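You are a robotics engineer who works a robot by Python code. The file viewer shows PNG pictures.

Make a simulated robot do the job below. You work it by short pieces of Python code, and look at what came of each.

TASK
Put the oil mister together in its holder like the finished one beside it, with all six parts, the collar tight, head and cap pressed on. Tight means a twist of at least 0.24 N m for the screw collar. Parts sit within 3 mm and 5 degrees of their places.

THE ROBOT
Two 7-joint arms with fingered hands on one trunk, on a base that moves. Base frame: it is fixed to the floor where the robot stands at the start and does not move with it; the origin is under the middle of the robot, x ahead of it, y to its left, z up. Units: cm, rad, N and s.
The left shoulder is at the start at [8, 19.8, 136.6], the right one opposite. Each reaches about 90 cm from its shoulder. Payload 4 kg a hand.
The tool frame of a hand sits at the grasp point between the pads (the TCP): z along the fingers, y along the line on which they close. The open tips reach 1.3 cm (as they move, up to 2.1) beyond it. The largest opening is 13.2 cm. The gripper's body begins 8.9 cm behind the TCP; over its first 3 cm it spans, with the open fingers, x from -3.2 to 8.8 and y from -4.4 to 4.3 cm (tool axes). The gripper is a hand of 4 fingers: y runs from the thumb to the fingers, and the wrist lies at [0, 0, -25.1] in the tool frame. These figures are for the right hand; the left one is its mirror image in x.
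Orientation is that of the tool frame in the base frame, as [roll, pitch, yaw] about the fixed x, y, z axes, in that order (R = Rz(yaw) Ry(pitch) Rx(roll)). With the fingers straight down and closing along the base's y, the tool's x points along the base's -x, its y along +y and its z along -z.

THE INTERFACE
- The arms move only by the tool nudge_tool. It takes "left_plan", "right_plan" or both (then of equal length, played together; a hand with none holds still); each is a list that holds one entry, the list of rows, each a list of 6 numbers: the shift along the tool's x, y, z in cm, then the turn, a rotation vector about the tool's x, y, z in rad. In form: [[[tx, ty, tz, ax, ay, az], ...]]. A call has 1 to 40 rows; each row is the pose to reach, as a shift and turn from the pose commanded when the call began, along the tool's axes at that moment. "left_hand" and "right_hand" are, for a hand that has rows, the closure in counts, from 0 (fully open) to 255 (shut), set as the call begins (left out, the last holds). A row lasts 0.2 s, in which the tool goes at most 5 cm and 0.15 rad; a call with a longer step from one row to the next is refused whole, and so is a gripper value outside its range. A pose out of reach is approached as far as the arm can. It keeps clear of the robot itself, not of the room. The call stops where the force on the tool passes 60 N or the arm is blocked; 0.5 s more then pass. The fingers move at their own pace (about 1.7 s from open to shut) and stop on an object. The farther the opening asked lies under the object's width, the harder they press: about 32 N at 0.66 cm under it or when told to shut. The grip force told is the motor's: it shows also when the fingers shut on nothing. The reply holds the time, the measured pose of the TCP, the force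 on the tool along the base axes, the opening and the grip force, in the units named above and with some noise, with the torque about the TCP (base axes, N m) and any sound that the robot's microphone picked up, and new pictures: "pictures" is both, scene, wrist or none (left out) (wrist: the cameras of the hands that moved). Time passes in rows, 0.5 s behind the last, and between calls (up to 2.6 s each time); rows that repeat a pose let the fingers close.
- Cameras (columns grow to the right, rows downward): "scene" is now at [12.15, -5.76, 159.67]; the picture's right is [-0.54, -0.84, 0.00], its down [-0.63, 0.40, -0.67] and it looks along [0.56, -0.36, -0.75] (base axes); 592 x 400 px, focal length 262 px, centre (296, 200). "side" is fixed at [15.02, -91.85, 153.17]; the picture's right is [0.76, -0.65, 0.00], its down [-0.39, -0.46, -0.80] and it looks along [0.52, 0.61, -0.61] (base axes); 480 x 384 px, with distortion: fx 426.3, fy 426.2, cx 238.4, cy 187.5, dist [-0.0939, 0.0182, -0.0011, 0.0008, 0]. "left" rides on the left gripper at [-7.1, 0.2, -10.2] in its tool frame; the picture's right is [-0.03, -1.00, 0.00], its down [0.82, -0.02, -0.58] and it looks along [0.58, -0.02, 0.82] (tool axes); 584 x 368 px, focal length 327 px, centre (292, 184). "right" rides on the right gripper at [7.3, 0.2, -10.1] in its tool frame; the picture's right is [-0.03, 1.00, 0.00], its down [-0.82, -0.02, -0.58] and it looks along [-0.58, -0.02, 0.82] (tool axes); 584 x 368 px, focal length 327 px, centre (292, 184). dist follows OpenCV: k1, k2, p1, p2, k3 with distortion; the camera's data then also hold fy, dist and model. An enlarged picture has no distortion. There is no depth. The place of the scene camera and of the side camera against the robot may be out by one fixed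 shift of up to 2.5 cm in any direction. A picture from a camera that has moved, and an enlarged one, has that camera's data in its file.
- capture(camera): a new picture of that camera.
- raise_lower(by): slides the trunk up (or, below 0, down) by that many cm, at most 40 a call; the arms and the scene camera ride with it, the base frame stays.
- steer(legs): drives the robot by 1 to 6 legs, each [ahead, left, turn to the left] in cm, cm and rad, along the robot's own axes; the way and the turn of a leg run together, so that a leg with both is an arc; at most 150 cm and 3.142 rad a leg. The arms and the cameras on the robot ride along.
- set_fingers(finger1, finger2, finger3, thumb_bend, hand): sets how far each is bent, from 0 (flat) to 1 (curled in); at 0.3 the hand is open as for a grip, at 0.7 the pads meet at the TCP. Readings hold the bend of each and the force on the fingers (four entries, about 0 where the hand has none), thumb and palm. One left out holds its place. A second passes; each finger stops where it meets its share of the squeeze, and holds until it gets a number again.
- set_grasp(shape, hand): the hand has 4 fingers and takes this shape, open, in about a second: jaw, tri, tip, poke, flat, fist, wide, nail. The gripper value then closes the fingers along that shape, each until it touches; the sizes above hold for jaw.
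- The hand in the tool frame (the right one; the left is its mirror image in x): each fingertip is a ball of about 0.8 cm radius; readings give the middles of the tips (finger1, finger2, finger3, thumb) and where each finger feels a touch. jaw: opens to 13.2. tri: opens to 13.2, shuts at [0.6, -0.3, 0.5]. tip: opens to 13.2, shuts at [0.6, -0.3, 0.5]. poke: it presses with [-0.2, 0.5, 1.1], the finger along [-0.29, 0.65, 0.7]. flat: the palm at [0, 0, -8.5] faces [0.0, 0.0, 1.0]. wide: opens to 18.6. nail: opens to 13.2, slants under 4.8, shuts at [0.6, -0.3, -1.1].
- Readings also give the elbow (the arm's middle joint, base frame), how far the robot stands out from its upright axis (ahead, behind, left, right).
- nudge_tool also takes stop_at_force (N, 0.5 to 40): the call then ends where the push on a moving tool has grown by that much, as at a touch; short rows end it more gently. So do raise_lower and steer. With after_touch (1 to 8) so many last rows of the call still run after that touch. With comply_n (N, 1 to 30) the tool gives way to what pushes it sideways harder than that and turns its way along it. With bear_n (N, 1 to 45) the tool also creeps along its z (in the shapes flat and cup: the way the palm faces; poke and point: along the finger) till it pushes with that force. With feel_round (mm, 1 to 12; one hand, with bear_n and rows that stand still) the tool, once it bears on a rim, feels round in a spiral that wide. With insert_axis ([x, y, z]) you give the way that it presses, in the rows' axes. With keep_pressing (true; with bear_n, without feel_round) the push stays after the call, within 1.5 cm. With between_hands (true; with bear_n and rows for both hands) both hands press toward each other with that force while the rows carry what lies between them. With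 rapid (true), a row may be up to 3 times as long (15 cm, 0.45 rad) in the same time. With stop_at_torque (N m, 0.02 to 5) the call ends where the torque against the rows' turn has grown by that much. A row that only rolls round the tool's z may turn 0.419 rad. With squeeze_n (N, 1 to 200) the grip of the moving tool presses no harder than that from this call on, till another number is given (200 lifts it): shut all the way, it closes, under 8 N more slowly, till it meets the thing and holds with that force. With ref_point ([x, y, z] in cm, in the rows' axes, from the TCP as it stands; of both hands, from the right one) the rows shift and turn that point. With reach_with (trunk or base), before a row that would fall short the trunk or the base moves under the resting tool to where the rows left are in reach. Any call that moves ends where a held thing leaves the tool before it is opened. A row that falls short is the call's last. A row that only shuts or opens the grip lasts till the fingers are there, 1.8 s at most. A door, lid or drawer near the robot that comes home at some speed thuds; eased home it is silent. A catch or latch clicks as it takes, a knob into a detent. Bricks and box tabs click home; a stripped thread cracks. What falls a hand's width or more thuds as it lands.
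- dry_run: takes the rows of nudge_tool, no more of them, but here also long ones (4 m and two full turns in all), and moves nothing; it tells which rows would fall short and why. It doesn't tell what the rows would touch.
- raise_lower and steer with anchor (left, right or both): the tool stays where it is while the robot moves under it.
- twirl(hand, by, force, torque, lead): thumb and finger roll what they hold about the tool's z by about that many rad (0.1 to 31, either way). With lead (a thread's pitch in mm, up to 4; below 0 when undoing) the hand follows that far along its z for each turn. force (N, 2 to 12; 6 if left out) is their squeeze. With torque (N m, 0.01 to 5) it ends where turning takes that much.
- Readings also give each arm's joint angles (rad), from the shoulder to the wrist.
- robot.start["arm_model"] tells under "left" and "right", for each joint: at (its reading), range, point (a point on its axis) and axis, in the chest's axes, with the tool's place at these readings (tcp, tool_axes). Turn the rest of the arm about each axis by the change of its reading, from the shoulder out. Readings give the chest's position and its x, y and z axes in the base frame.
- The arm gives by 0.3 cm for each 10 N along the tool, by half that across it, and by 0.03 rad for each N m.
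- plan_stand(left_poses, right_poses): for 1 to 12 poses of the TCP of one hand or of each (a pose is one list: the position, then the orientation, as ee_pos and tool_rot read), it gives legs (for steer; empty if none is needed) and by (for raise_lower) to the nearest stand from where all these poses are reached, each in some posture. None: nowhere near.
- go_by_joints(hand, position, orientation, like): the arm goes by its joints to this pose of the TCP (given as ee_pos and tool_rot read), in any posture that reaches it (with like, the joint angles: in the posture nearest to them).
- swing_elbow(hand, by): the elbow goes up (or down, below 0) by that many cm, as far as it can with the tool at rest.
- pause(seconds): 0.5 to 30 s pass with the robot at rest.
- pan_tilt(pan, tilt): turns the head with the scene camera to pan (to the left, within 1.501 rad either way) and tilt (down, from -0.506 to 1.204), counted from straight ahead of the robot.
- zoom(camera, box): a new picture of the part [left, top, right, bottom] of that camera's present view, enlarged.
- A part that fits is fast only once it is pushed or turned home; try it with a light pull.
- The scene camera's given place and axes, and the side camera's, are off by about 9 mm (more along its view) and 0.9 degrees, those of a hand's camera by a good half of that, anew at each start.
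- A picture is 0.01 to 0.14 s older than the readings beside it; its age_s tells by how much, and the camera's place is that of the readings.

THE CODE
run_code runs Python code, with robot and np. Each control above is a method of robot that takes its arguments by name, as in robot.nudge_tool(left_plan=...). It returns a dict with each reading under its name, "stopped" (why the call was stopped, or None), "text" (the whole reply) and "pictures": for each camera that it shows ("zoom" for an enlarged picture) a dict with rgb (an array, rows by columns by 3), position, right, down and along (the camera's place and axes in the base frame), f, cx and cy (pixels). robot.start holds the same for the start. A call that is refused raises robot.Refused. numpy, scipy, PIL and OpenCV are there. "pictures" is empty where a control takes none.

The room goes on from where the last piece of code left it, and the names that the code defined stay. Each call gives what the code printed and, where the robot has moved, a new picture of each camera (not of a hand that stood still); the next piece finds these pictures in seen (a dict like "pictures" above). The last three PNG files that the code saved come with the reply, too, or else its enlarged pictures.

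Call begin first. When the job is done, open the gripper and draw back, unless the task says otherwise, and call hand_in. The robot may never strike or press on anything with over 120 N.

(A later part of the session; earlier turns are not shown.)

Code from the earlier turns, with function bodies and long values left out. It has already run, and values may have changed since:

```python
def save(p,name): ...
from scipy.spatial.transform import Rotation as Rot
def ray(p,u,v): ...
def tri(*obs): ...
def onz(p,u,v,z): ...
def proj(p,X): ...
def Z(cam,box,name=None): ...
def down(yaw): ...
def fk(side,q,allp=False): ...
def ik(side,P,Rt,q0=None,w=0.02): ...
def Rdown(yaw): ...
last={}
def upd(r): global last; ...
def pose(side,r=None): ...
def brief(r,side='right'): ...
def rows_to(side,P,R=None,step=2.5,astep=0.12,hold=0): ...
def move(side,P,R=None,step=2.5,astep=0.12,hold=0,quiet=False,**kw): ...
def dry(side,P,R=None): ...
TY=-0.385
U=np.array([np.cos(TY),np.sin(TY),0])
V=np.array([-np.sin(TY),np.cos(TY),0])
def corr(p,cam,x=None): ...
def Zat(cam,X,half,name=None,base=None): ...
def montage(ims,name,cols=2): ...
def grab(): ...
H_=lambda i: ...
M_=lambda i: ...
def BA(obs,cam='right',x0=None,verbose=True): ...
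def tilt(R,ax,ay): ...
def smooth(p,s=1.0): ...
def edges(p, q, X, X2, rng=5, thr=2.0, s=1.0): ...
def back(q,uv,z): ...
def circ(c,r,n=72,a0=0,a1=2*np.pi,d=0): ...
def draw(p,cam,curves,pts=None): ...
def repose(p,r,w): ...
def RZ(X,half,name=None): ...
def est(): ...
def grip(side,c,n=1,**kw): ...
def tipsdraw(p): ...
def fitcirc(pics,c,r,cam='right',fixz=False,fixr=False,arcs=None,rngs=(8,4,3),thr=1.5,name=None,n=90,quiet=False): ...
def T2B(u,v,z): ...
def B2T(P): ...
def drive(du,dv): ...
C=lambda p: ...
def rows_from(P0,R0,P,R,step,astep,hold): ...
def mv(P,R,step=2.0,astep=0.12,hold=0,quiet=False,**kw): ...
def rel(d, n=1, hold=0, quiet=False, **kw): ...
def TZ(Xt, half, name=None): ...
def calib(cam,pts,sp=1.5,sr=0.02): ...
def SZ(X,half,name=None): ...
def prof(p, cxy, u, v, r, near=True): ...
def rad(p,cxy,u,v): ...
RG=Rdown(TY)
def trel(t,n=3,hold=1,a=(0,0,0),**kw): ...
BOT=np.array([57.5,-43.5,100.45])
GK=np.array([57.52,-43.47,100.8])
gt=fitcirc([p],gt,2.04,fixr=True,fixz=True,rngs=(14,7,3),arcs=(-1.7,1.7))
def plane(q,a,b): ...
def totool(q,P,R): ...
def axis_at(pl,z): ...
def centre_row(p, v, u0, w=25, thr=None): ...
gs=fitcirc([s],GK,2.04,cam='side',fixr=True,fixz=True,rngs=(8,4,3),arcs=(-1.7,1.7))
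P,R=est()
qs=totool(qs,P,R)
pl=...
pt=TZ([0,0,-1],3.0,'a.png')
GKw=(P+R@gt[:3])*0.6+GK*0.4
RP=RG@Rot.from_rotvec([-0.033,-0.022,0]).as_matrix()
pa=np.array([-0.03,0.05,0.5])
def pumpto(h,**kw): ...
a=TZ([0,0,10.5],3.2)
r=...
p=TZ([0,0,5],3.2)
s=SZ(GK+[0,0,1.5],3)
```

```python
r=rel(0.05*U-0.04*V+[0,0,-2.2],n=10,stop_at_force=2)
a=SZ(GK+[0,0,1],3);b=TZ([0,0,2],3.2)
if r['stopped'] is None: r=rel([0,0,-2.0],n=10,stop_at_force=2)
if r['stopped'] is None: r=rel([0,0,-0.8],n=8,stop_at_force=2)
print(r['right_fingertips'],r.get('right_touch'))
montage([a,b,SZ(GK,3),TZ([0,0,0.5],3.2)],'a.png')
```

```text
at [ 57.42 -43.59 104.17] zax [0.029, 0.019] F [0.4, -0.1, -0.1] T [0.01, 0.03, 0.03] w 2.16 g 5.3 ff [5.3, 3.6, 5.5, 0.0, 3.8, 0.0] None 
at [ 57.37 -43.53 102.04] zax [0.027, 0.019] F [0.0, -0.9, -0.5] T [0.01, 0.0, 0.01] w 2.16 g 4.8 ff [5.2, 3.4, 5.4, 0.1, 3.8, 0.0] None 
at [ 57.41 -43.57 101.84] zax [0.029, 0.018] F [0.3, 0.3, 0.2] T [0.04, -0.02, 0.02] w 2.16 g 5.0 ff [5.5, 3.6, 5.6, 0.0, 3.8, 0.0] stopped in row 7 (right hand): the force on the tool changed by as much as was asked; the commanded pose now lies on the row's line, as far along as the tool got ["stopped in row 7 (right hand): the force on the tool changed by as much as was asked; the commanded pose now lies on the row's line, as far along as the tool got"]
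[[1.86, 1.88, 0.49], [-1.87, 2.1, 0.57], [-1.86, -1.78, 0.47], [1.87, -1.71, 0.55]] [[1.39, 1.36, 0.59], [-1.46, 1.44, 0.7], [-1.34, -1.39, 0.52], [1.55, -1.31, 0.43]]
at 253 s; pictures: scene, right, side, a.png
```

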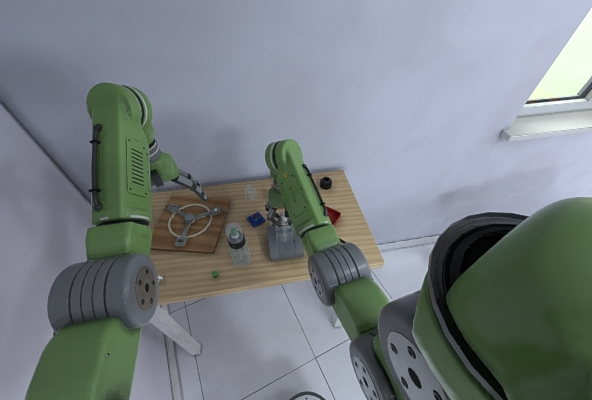

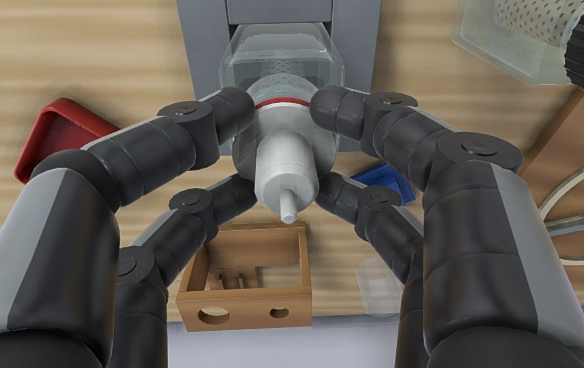

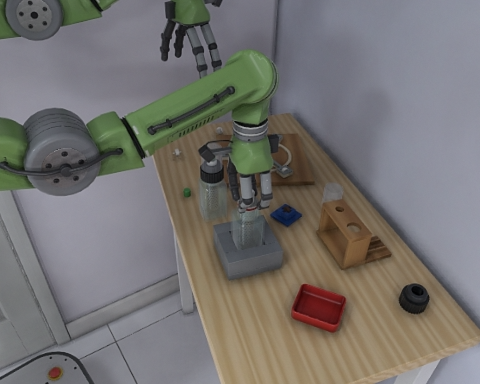

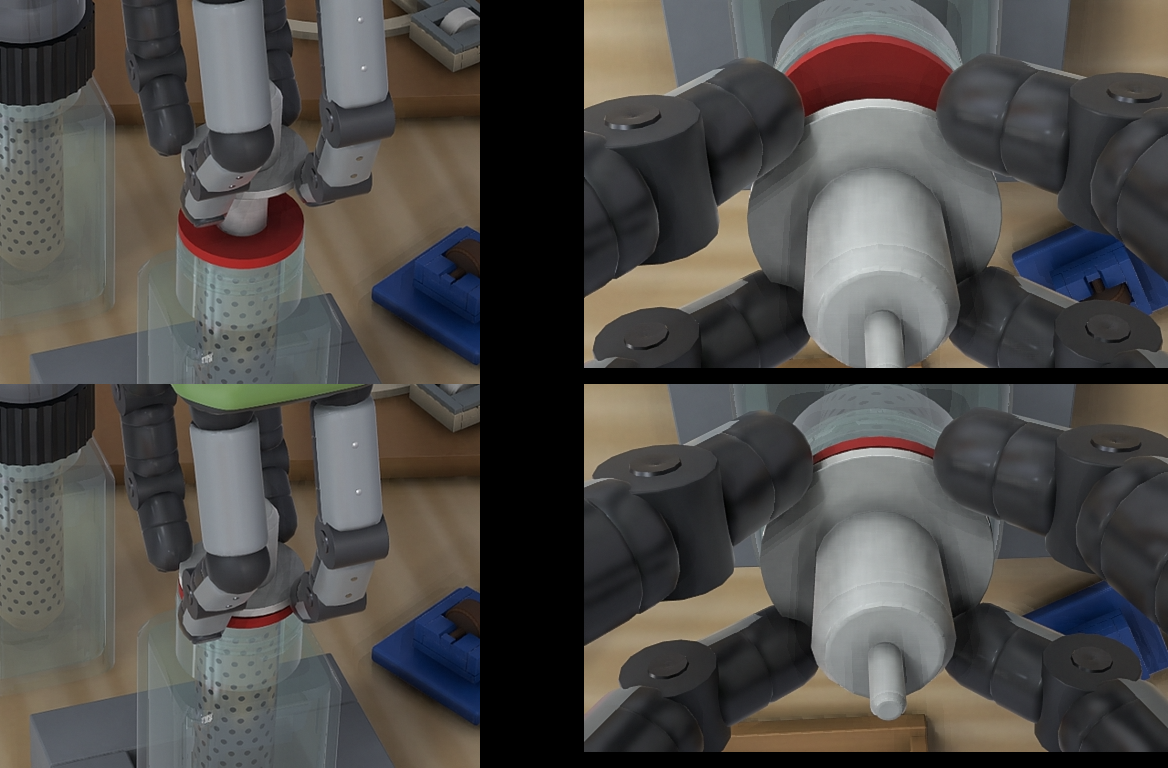

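```python
r=grip('right',175,n=5)
r=rel([0,0,5.5],n=7)
ps=[]
mv(BOT+[0,0,9],RG);ps.append(RZ(BOT+[0,0,1.5],3.2))
s=SZ(GK+[0,0,1],3,'b.png')
for yaw in (TY+1.57,TY+3.0):
    mv(BOT+[0,0,9],Rdown(yaw));ps.append(RZ(BOT+[0,0,1.5],3.2))
mv(BOT+[0,0,9],Rdown(TY+1.2));ps.append(RZ(BOT+[0,0,1.5],3.2))
montage(ps,'a.png')
```

```text
right P [ 57.39 -43.42 101.91] yaw -0.387 zax [0.028, 0.017, -0.999] F [-0.6, 0.3, 0.5] T [0.01, 0.0, -0.01] w 4.26 g 0.1 stop None
    ["right joints allow a turn about the tool's z of: [2.269, -4.014]"]
   tips [[1.73, 2.89, 0.51], [-1.83, 2.9, 0.55], [-1.82, -2.86, 0.45], [1.92, -3.02, 0.49]] ff [0.1, 0.1, 0.0, 0.0, 0.0, 0.0]
at [ 57.34 -43.61 107.47] zax [0.029, 0.019] F [0.3, 0.6, 0.0] T [-0.02, -0.03, -0.03] w 4.26 g 0.0 ff [0.0, 0.0, 0.0, 0.1, 0.0, 0.0] None 
at [ 57.53 -43.42 109.36] err [ 0.03  0.08 -0.09] rerr [0.007, 0.0, 0.006] F [-0.2, 0.0, -1.3] T [0.02, 0.05, 0.0] w 4.26 g 0.0 None 
at [ 57.54 -43.45 109.54] err [0.04 0.05 0.09] rerr [-0.002, -0.0, -0.005] F [0.1, -0.1, 0.8] T [0.0, -0.02, -0.01] w 4.26 g 0.1 None 
at [ 57.49 -43.61 109.48] err [-0.01 -0.11  0.03] rerr [-0.0, 0.003, 0.003] F [0.1, -0.5, 0.0] T [-0.02, 0.01, 0.01] w 4.26 g 0.0 None 
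at [ 57.55 -43.53 109.18] err [ 0.05 -0.03 -0.27] rerr [0.0, -0.001, -0.003] F [0.2, 0.3, -0.8] T [-0.01, -0.03, 0.01] w 4.27 g 0.2 None
at 267 s; pictures: scene, right, side, b.png, a.png
```

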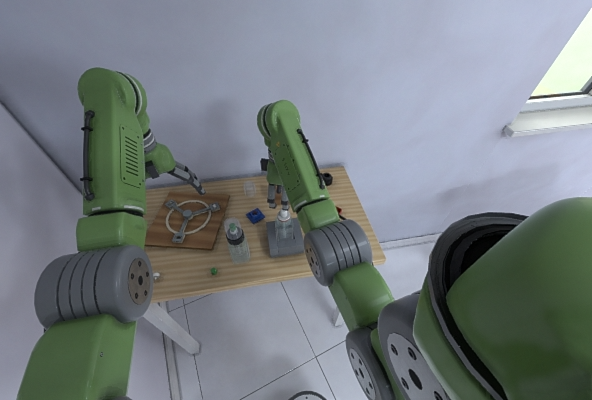

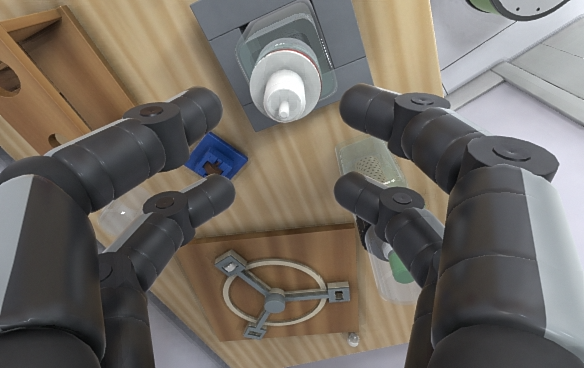

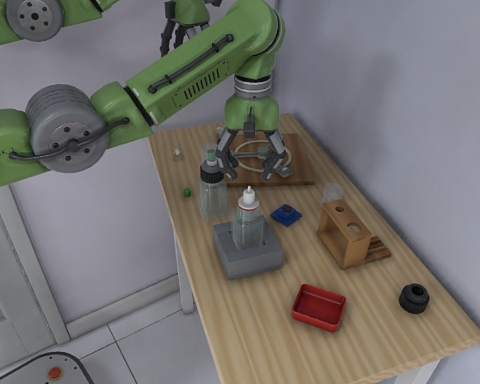

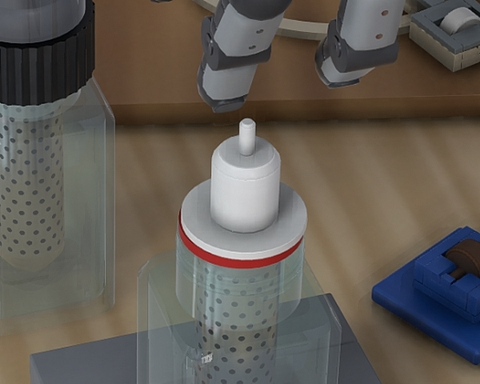

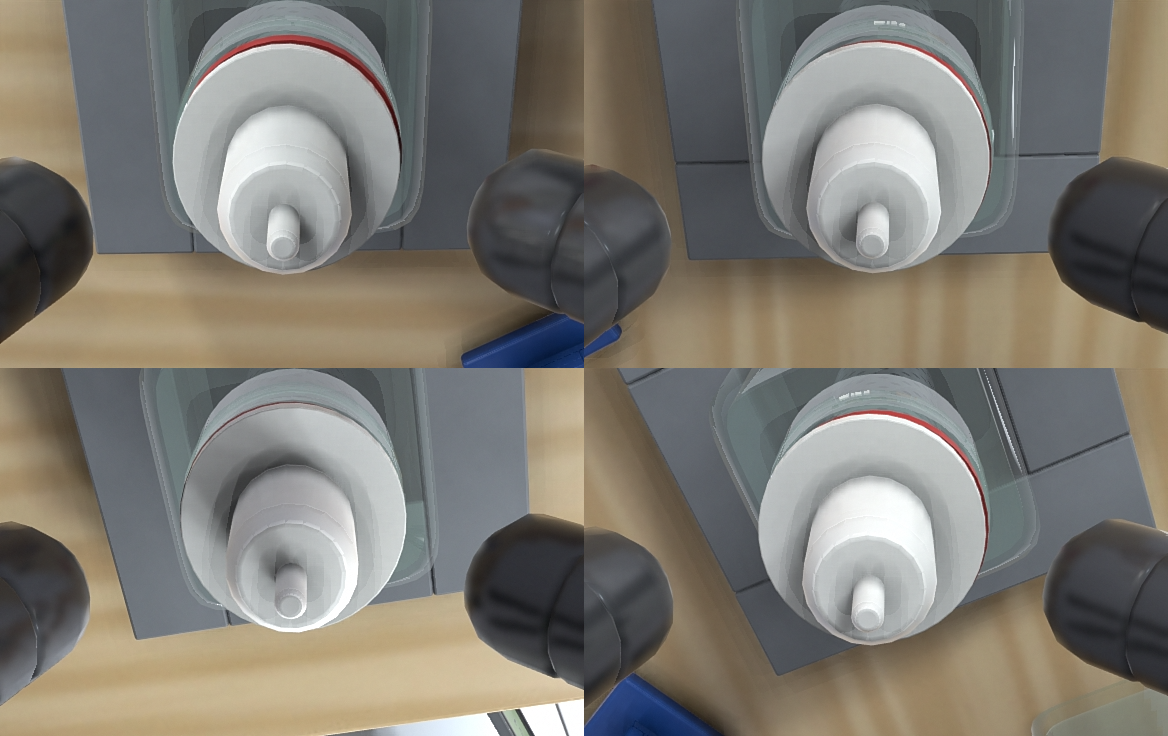

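```python
c,e=tri((C(ps[0]),284,248),(C(ps[1]),289,245),(C(ps[2]),290,236),(C(ps[3]),284,247));print('stem',c,e)
pf=fitcirc(ps,np.r_[c[:2],101.05],2.04,arcs=(1.0,2*np.pi-1.0),fixr=True)
nb=fitcirc(ps,[57.5,-43.5,97.55],2.1,arcs=(np.pi-1.1,np.pi+1.1),rngs=(10,5,3),fixr=True)
print(B2T(c-nb[:3]),B2T(pf[:3]-nb[:3]))
for p in ps:
    a=fitcirc([p],pf[:3],2.04,arcs=(1.0,2*np.pi-1.0),fixr=True,fixz=True,quiet=True);b=fitcirc([p],nb[:3],2.1,arcs=(np.pi-1.1,np.pi+1.1),fixr=True,fixz=True,quiet=True);print(B2T(a[:3]-b[:3]),b[:3])
montage([draw(p,'right',[circ(pf[:3],pf[3]),circ(nb[:3],nb[3])]) for p in ps],'a.png')
```

```text
stem [ 57.53 -43.58 104.68] [0.03, 0.06, 0.04, 0.04]
circle [57.499, -43.615, 101.105, 2.04] n 301 med res 0.014
circle [57.433, -43.49, 97.87, 2.1] n 239 med res 0.016
[ 0.12 -0.05  6.81] [ 0.11 -0.09  3.23]
[ 0.01 -0.03  3.23] [ 57.41 -43.49  97.87]
[ 0.08 -0.09  3.23] [ 57.44 -43.48  97.87]
[ 0.15 -0.02  3.23] [ 57.43 -43.58  97.87]
[ 0.07 -0.09  3.23] [ 57.48 -43.52  97.87]
at 267 s; pictures: a.png
```

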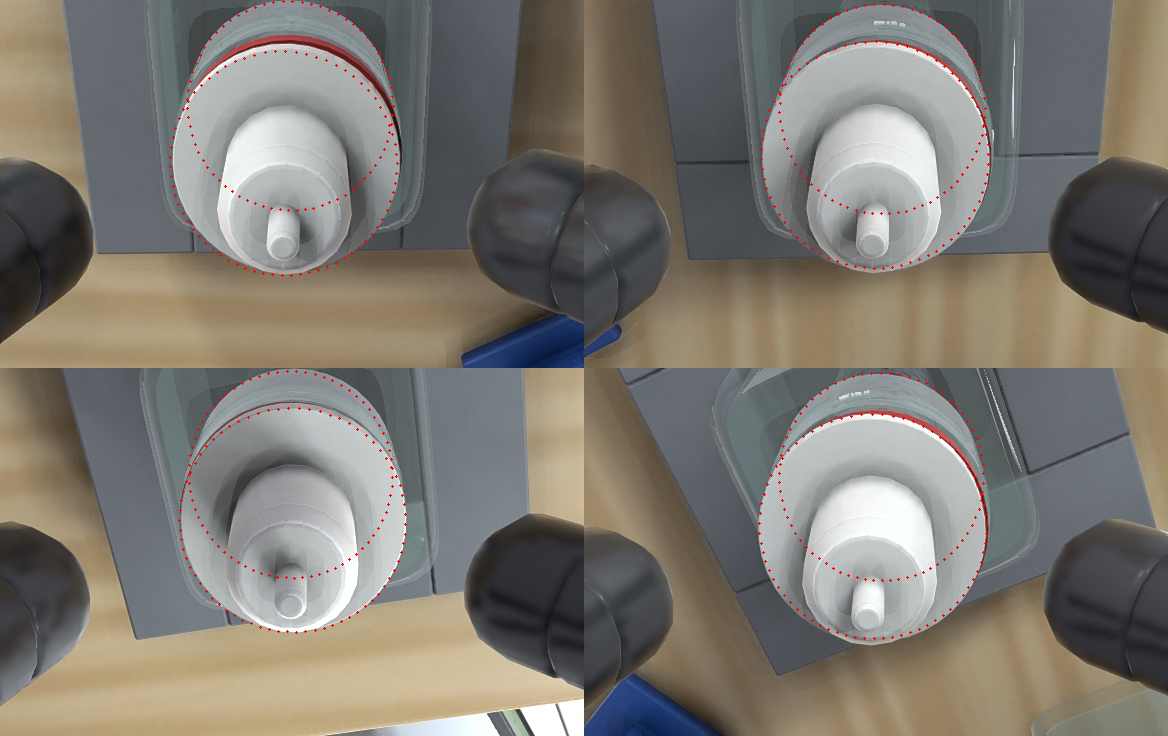

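```python
mv(T2B(68,-30,111),RG,step=2.5)
r=drive(24,-4)
CO=np.array([74.1,-74.3,89.9])
cv_=[]
for (du,dv,z,yaw) in [(-2,0,101,TY),(-1,0,101,TY+1.5),(-1,0,101,TY-1.5)]:
    if yaw<TY: mv(CO+du*U+[0,0,z-CO[2]],RG,quiet=True)
    mv(CO+du*U+dv*V+[0,0,z-CO[2]],Rdown(yaw));cv_.append(RZ(CO-[0,0,1],4))
s=SZ(CO-[0,0,1.5],3);s['cam']='side'
montage(cv_+[s],'a.png')
```

```text
at [ 51.7  -53.35 111.29] err [-0.05 -0.01  0.29] rerr [0.001, 0.001, 0.005] F [0.0, 0.4, -0.6] T [0.01, -0.01, 0.02] w 4.27 g 0.1 None 
right P [ 72.66 -66.29 111.36] yaw -0.380 zax [-0.004, 0.003, -1.0] F [0.2, -0.3, 0.3] T [-0.03, 0.01, -0.02] w 4.27 g 0.1 stop None
[21.03, -26.94, -0.004] [ 29.61 -17.07   0.  ] [21.72, -27.26, 143.34]
at [ 71.98 -73.57 101.18] err [-0.26 -0.02  0.18] rerr [0.001, 0.002, 0.004] F [0.3, -0.3, 0.0] T [0.02, -0.01, -0.01] w 4.27 g 0.1 None 
at [ 73.38 -73.79 100.93] err [ 0.2   0.14 -0.07] rerr [-0.001, -0.004, -0.003] F [0.2, -0.5, -0.2] T [0.0, 0.01, 0.03] w 4.27 g 0.1 None 
at [ 72.95 -73.98 101.15] err [-0.23 -0.05  0.15] rerr [0.001, 0.004, 0.0] F [-0.7, -0.1, 0.9] T [0.0, 0.0, -0.01] w 4.27 g 0.1 None
at 285 s; pictures: scene, right, left, side, a.png
```

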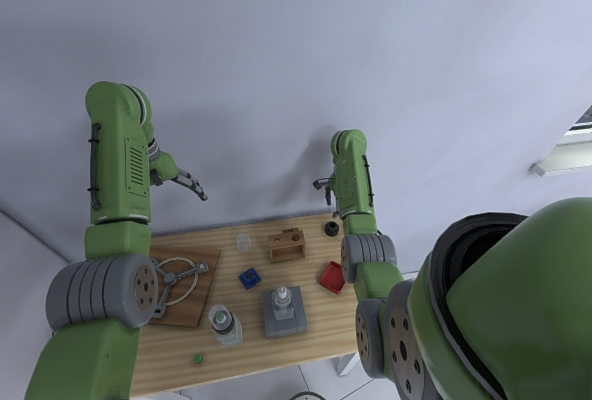

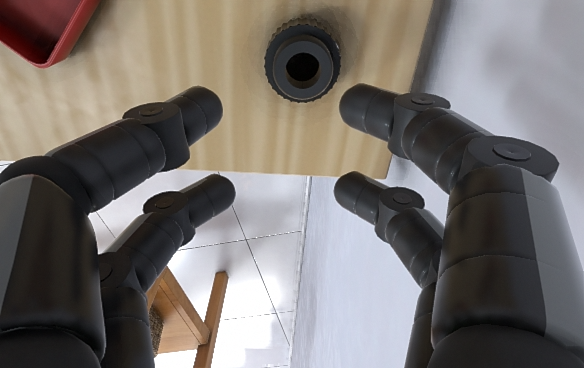

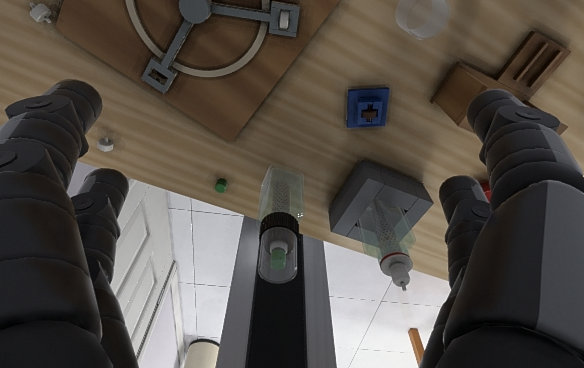

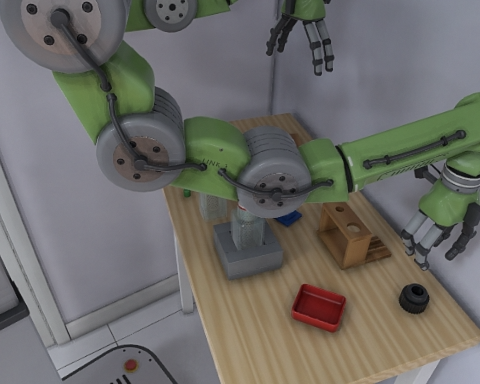

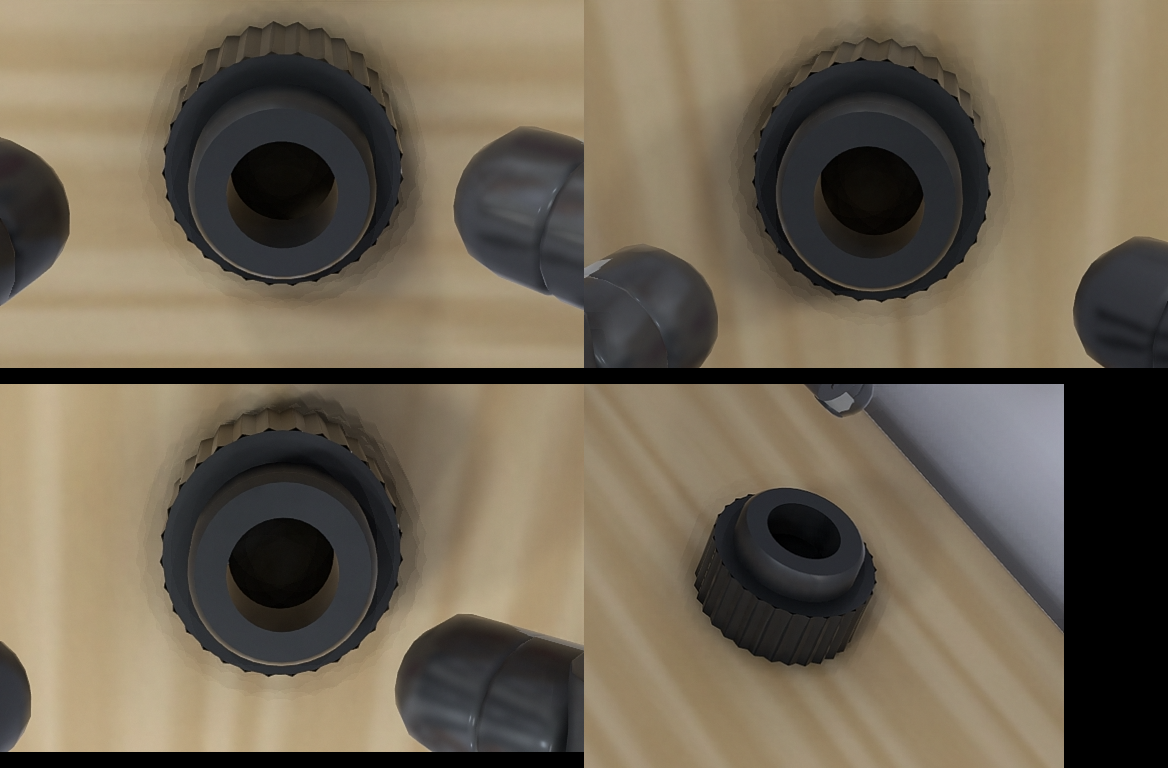

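```python
c,e=tri((C(cv_[0]),283,194),(C(cv_[1]),285,202),(C(cv_[2]),283,191));print(c,e)
ch=fitcirc(cv_,c,1.17,arcs=(1.5,2*np.pi-1.5),rngs=(6,4,3))
cs_=fitcirc(cv_,c-[0,0,1.2],2.55,arcs=(-1.5,1.5),rngs=(8,4,3))
print('bottom',prof(cv_[0],ch[:2],285,22,2.6),prof(s,ch[:2],205,280,2.6),'shoulder',prof(cv_[0],ch[:2],285,53,2.55),'boss r',rad(cv_[0],ch[:2],189,190),rad(cv_[0],ch[:2],377,190))
CO=ch[:3].copy()
mv(CO+[0,0,10],RG,right_hand=140)
dry('right',CO-[0,0,1.6],RG)
mv(CO+[0,0,2.5],RG,step=1.2,stop_at_force=3)
p=TZ([0,0,3],3.6);xt=fitcirc([p],[0,0,2.5],ch[3],fixr=True,fixz=True,rngs=(14,7,3),arcs=(1.5,2*np.pi-1.5),name='a.png');print(last['right_fingertips'])
```

```text
[ 74.05 -74.32  89.7 ] [0.11, 0.17, 0.12]
circle [74.004, -74.419, 89.683, 1.163] n 124 med res 0.005
circle [73.948, -74.272, 88.527, 2.599] n 221 med res 0.020
bottom 85.7847446892304 86.36953131748261 shoulder 88.24278341137344 boss r 1.9391372589012077 -1.976468755763432
at [ 74.08 -74.42  99.6 ] err [ 0.07 -0.   -0.09] rerr [-0.003, -0.001, 0.004] F [0.0, -0.6, 0.6] T [-0.01, 0.0, 0.01] w 5.91 g 0.0 None 
every row is in reach
right fingertips at the last pose, as now bent (base frame): [[73.7, -70.4, 87.5], [77.0, -71.7, 87.5], [74.2, -78.6, 87.5], [70.8, -77.2, 87.5]]
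at [ 74.04 -74.36  92.26] err [0.04 0.06 0.08] rerr [-0.0, 0.0, -0.006] F [-0.9, -0.1, -0.3] T [-0.01, 0.02, 0.02] w 5.9 g 0.0 None 
circle [-0.008, 0.101, 2.5, 1.163] n 86 med res 0.004
[[1.89, 3.75, 0.52], [-1.82, 3.7, 0.52], [-1.76, -3.74, 0.47], [1.78, -3.79, 0.46]]
at 291 s; pictures: scene, right, side, a.png
```

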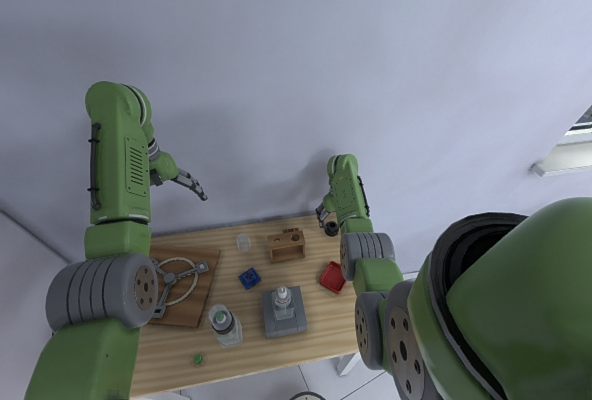

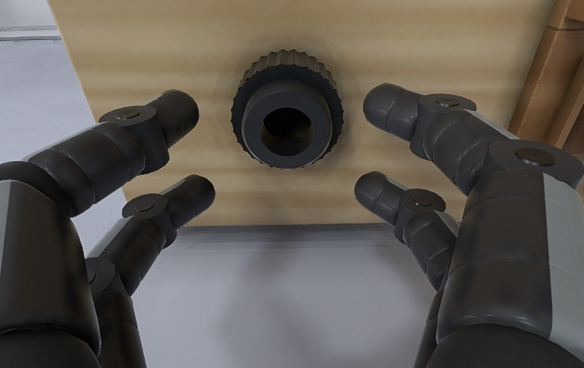

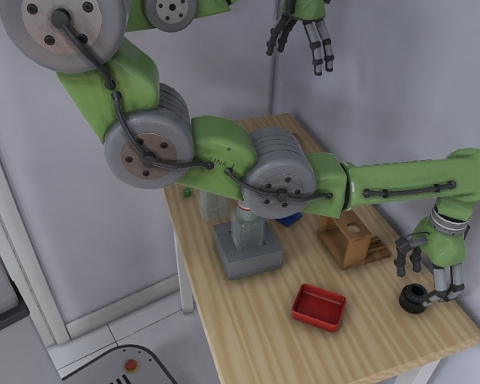

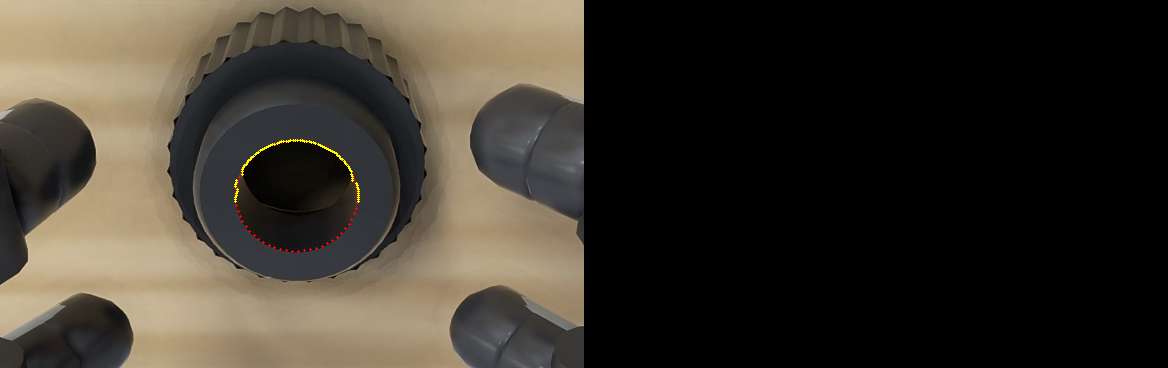

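```python
r=trel([0.0,0.1,4.2],n=8,stop_at_force=3)
p=TZ([0,0,-0.7],3.6);xt=fitcirc([p],[0,0,-1.7],1.163,fixr=True,rngs=(10,5,3))
r=grip('right',255,n=8,squeeze_n=10);print(r.get('right_touch'))
r=trel([0,0,-3],n=5)
p2=TZ([0,0,-0.7],3.6);xt=fitcirc([p2],[0,0,-1.7],1.163,fixr=True,rngs=(10,5,3));print(r['right_fingertips'],r.get('right_touch'))
P,R=est()
montage([p,draw(p2,'right',[circ(xt[:3],1.163),circ(xt[:3]+[0,0,1.25],2.58),circ(xt[:3]+[0,0,3.7],2.58)]),SZ(P,3.5)],'a.png')
```

```text
at [ 74.01 -74.4   88.01] zax [-0.001, 0.001] F [-0.3, 0.2, -0.6] mF None T [0.01, 0.04, 0.01] w 5.91 g 0.0 ff [0.0, 0.0, 0.1, 0.0, 0.1, 0.0] None 
circle [0.05, 0.005, -1.86, 1.163] n 90 med res 0.001
right P [ 73.95 -74.32  87.87] yaw -0.390 zax [-0.001, -0.0, -1.0] F [0.5, 0.6, 0.7] T [-0.04, -0.01, -0.01] w 3.67 g 10.0 stop None
    ["right joints allow a turn about the tool's z of: [2.094, -3.84]"]
   tips [[1.8, 2.66, 0.56], [-1.84, 2.54, 0.46], [-1.75, -2.6, 0.53], [1.83, -2.5, 0.54]] ff [9.0, 7.8, 9.1, 0.1, 6.9, 0.0]
[[1.48, 2.19, 0.52], [-1.47, 2.05, 0.45], [-1.67, -2.11, 0.55], [1.45, -2.04, 0.54]]
at [ 74.1  -74.38  91.03] zax [0.0, -0.001] F [0.6, -0.6, -0.3] mF None T [0.03, 0.01, 0.01] w 3.67 g 10.0 ff [9.0, 8.1, 9.2, 0.0, 7.1, 0.0] None 
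circle [0.087, -0.041, -1.954, 1.163] n 89 med res 0.005
[[1.8, 2.66, 0.56], [-1.84, 2.54, 0.46], [-1.75, -2.6, 0.53], [1.83, -2.5, 0.54]] [[1.46, 2.24, 0.55], [-1.48, 2.11, 0.48], [-1.55, -2.06, 0.57], [1.44, -2.07, 0.51]]
at 297 s; pictures: scene, right, side, a.png
```

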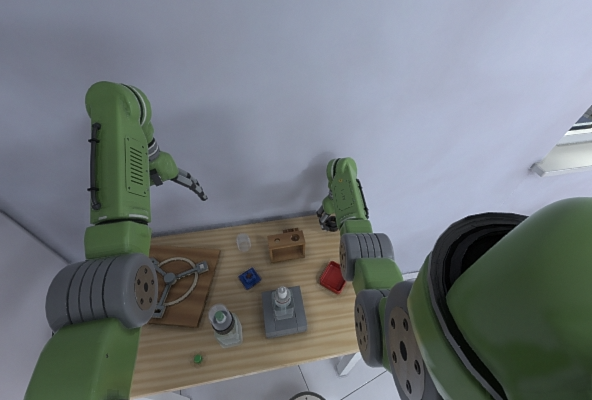

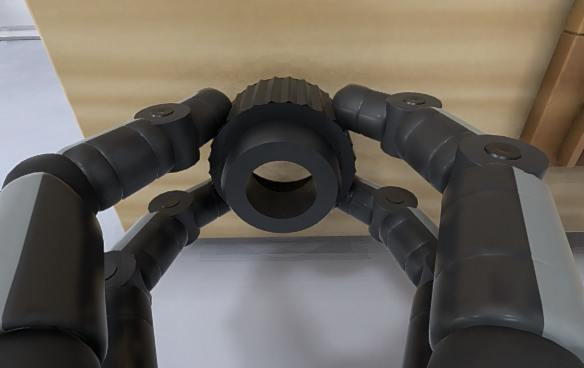

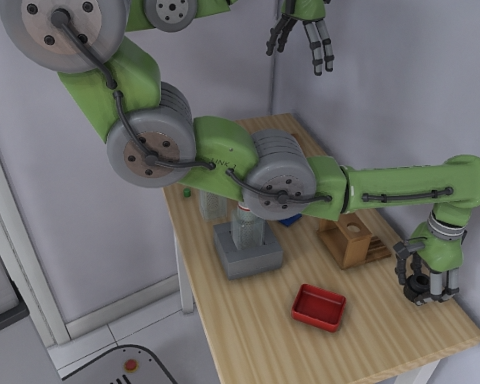

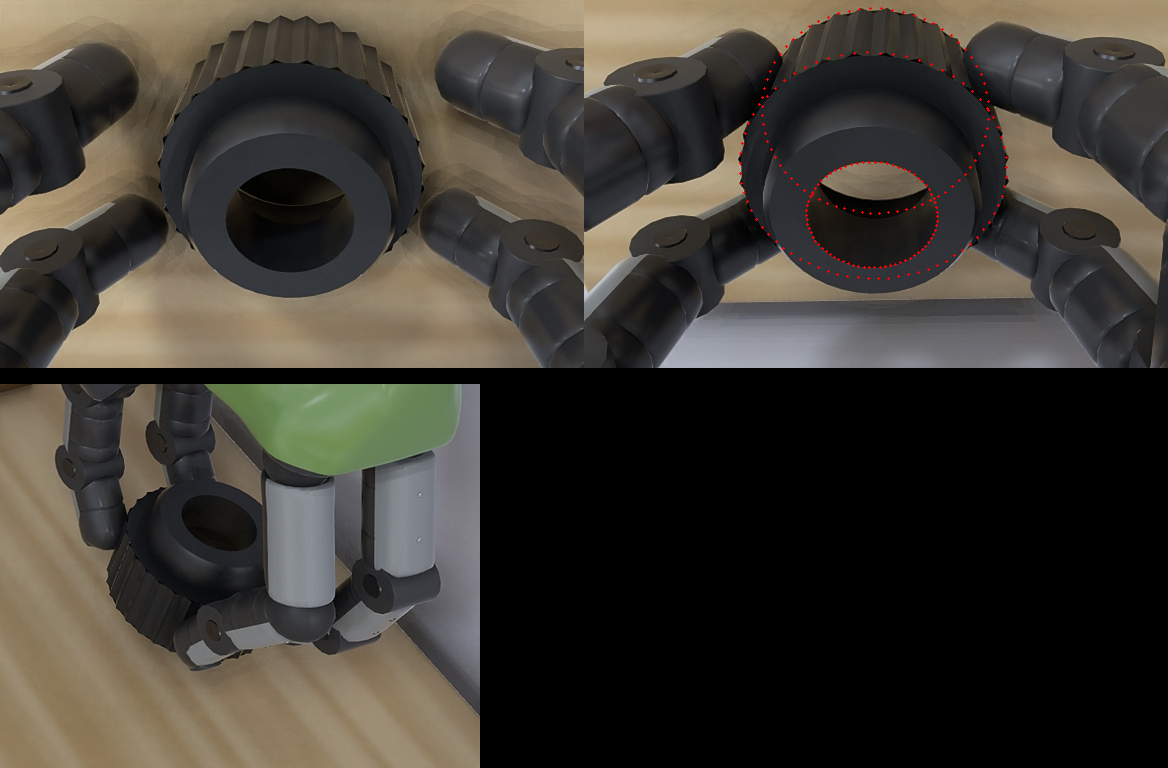

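```python
mv(np.r_[CO[:2],104],RG,step=1.5)
mv(T2B(93,-33,109.5),RG,step=1.5)
r=drive(-24,4)
NK=np.array([57.47,-43.51,100.4])
mv(NK+[0,0,9],RG,step=1.5)
RC=Rdown(TY+3.1)
mv(NK+[0,0,9],Rdown(TY+1.55));
p0=TZ([0,0,5],4.5)
mv(NK+[0,0,9],RC);print([l for l in last['text'].split('\n') if 'allow' in l])
ref_holder=Z('side',[205,190,295,280])
P,R=est();nt=R.T@(NK-P);print(nt)
p=TZ([0,0,5],4.5)
p2=TZ([0,0,-0.7],3.6);ct=fitcirc([p2],[0.07,-0.03,-1.9],1.163,fixr=True,rngs=(10,5,3))
montage([p0,draw(p,'right',[circ(nt-[0,0,0.7],2.04),circ(nt+[0,0,2.6],2.1)]),SZ(NK+[0,0,4],5),draw(p2,'right',[circ(ct[:3],1.163),circ(ct[:3]+[0,0,1.25],2.58),circ(ct[:3]+[0,0,3.7],2.58)])],'a.png')
```

```text
at [ 73.91 -74.39 104.  ] err [-0.09  0.03  0.  ] rerr [-0.002, -0.001, 0.003] F [-0.4, 0.1, -0.3] T [-0.05, 0.03, 0.02] w 3.68 g 9.8 None 
at [ 73.97 -65.45 109.5 ] err [ 0.17  0.06 -0.  ] rerr [-0.002, -0.001, 0.002] F [0.3, 0.2, -1.1] T [-0.01, 0.04, 0.0] w 3.68 g 9.6 None 
right P [ 52.9  -52.55 109.63] yaw -0.388 zax [0.001, -0.001, -1.0] F [-0.2, -0.7, -0.7] T [0.03, 0.03, 0.01] w 3.63 g 10.5 stop None
[0.05, -14.53, 0.009] [  5.5  -13.45   0.  ] [0.37, -14.37, 143.23]
at [ 57.67 -43.67 109.48] err [ 0.2  -0.16  0.08] rerr [-0.0, 0.003, -0.003] F [-0.3, -0.3, 0.5] T [-0.01, 0.02, 0.02] w 3.63 g 10.6 None 
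at [ 57.59 -43.4  109.38] err [ 0.12  0.11 -0.02] rerr [0.004, 0.001, 0.001] F [0.0, 0.7, -0.4] T [-0.03, -0.01, 0.0] w 3.63 g 9.4 None 
at [ 57.42 -43.56 109.36] err [-0.05 -0.05 -0.04] rerr [0.002, 0.0, 0.002] F [-1.0, 0.4, 0.2] T [-0.01, 0.01, -0.01] w 3.66 g 9.6 None 
["right joints allow a turn about the tool's z of: [5.585, -0.873]"]
[ 0.03 -0.05  8.96]
circle [0.049, -0.059, -1.946, 1.163] n 87 med res 0.004
at 312 s; pictures: scene, right, left, side, a.png
```

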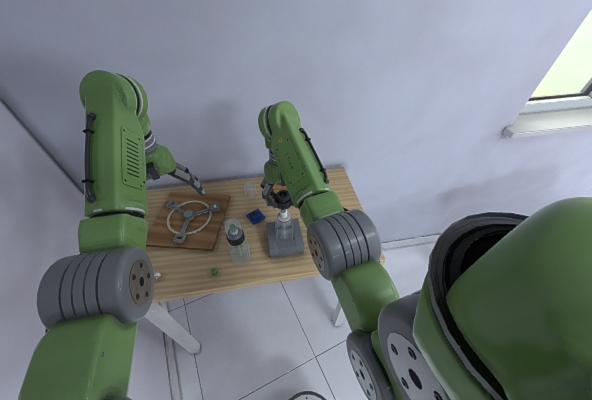

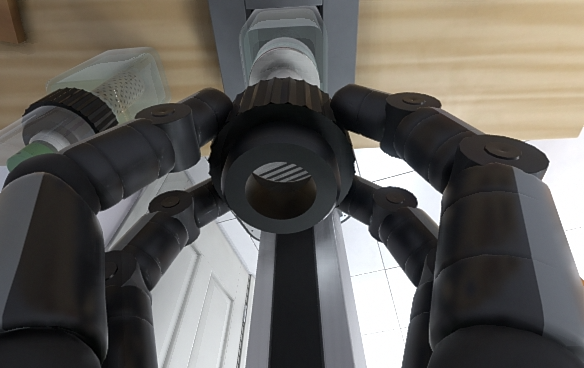

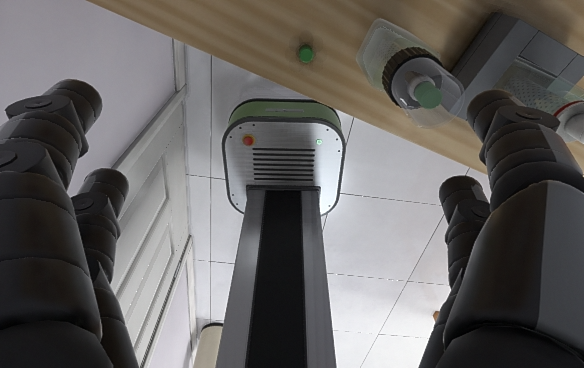

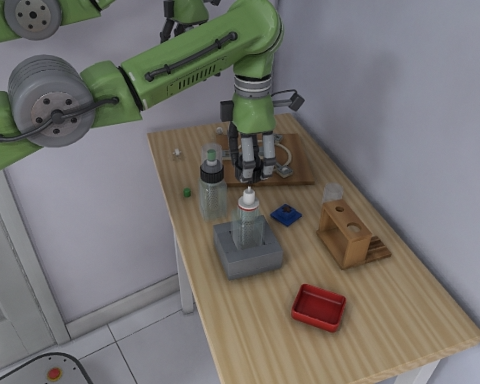

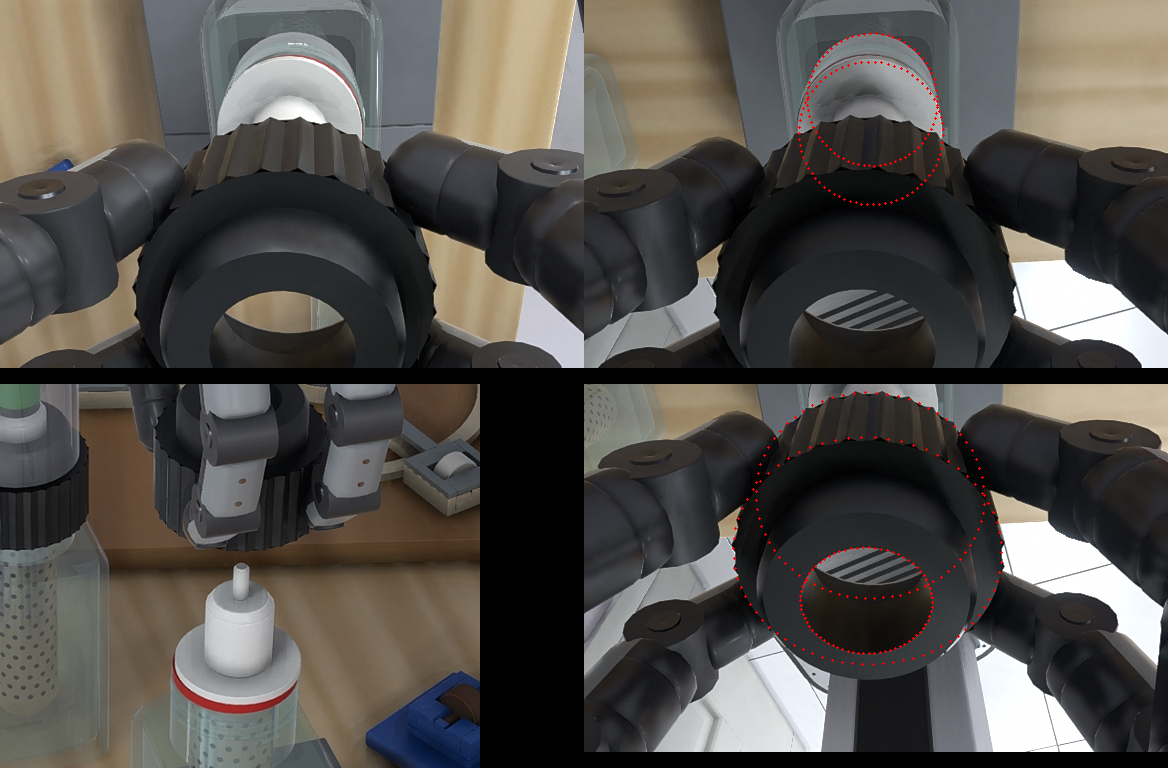

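```python
r=trel([0.03,0.04,5.3],n=12,stop_at_force=3)
P,R=est();print(R.T@(NK-P))
a=TZ([0,0,1.2],4);b=SZ(NK+[0,0,1],3.5)
if r['stopped'] is None:
    r=trel([0,0,1.3],n=10,stop_at_force=2.5)
P,R=est();print(R.T@(NK-P))
montage([a,b,TZ([0,0,0.5],4),SZ(NK+[0,0,1],3.5)],'a.png')
```

```text
at [ 57.47 -43.52 104.08] zax [0.002, 0.002] F [0.5, 1.2, 1.0] mF None T [0.0, -0.01, 0.02] w 3.62 g 9.8 ff [10.4, 9.9, 10.1, 0.0, 8.2, 0.0] None 
[-0.    0.    3.68]
at [ 57.3  -43.63 102.79] zax [0.001, 0.002] F [0.2, 0.7, -0.5] mF None T [0.03, -0.01, -0.02] w 3.62 g 10.2 ff [10.5, 9.9, 10.1, 0.1, 8.2, 0.0] None 
[ 0.1  -0.18  2.4 ]
at 319 s; pictures: scene, right, side, a.png
```

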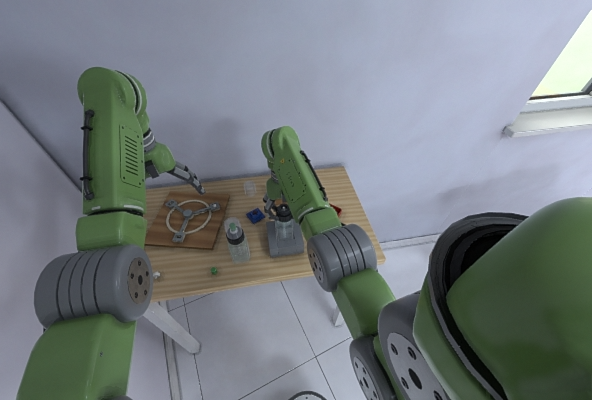

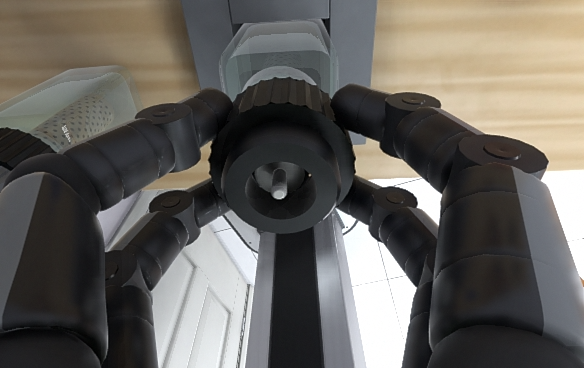

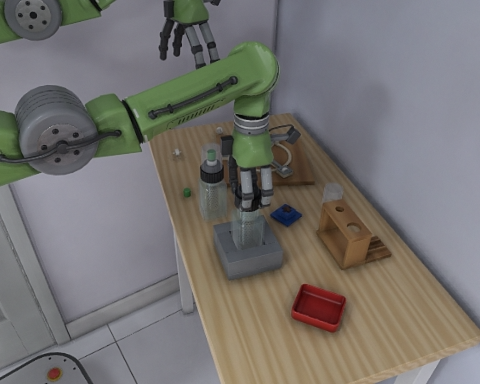

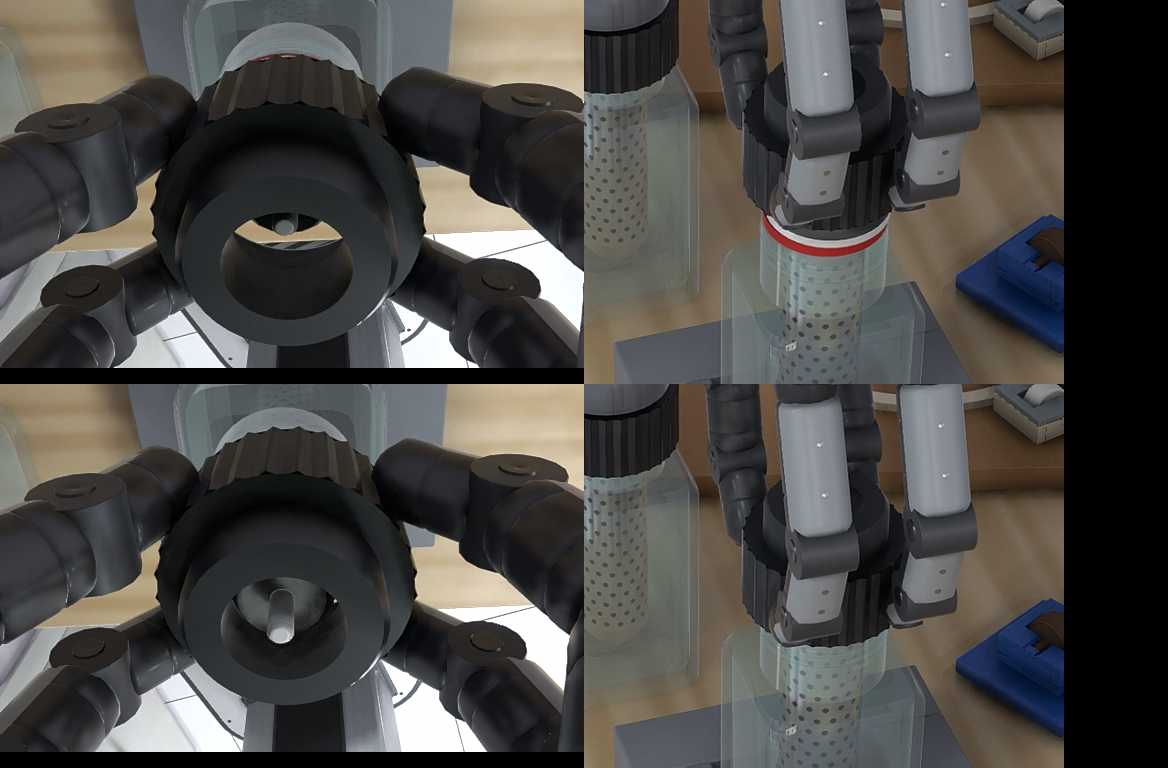

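```python
P,R=est();nt=R.T@(NK-P)
p=TZ([0.8,0,4],2.8);n1=fitcirc([p],nt+[0,0,2.65],2.1,fixr=True,fixz=True,arcs=(np.pi-0.9,np.pi+0.9),rngs=(10,5,3),name='b.png')
d=np.clip(0.5*(n1[:2]+nt[:2])-ct[:2],-0.1,0.1);print(d)
r=trel([d[0],d[1],0.3],n=3,stop_at_force=3)
if r['stopped'] is None: r=trel([0,0,2.2],n=20,hold=0,stop_at_force=3)
P,R=est();print(R.T@(NK-P))
montage([TZ([0,0,0.0],4),SZ(NK+[0,0,1],3.5)],'a.png')
```

```text
circle [0.054, -0.204, 5.045, 2.1] n 89 med res 0.000
[ 0.03 -0.1 ]
at [ 57.36 -43.59 102.51] zax [0.001, 0.002] F [-0.2, 0.3, -0.8] mF None T [0.04, -0.03, 0.0] w 3.62 g 10.5 ff [10.5, 9.9, 10.2, 0.1, 8.2, 0.0] None 
at [ 57.51 -43.61 101.83] zax [0.001, 0.002] F [0.5, 0.2, 0.0] mF None T [-0.01, -0.01, -0.02] w 3.62 g 9.8 ff [10.8, 9.9, 10.3, 0.0, 8.8, 0.0] stopped in row 10 (right hand): the force on the tool changed by as much as was asked; the commanded pose now lies on the row's line, as far along as the tool got 
[-0.08 -0.07  1.43]
at 323 s; pictures: scene, right, side, b.png, a.png
```

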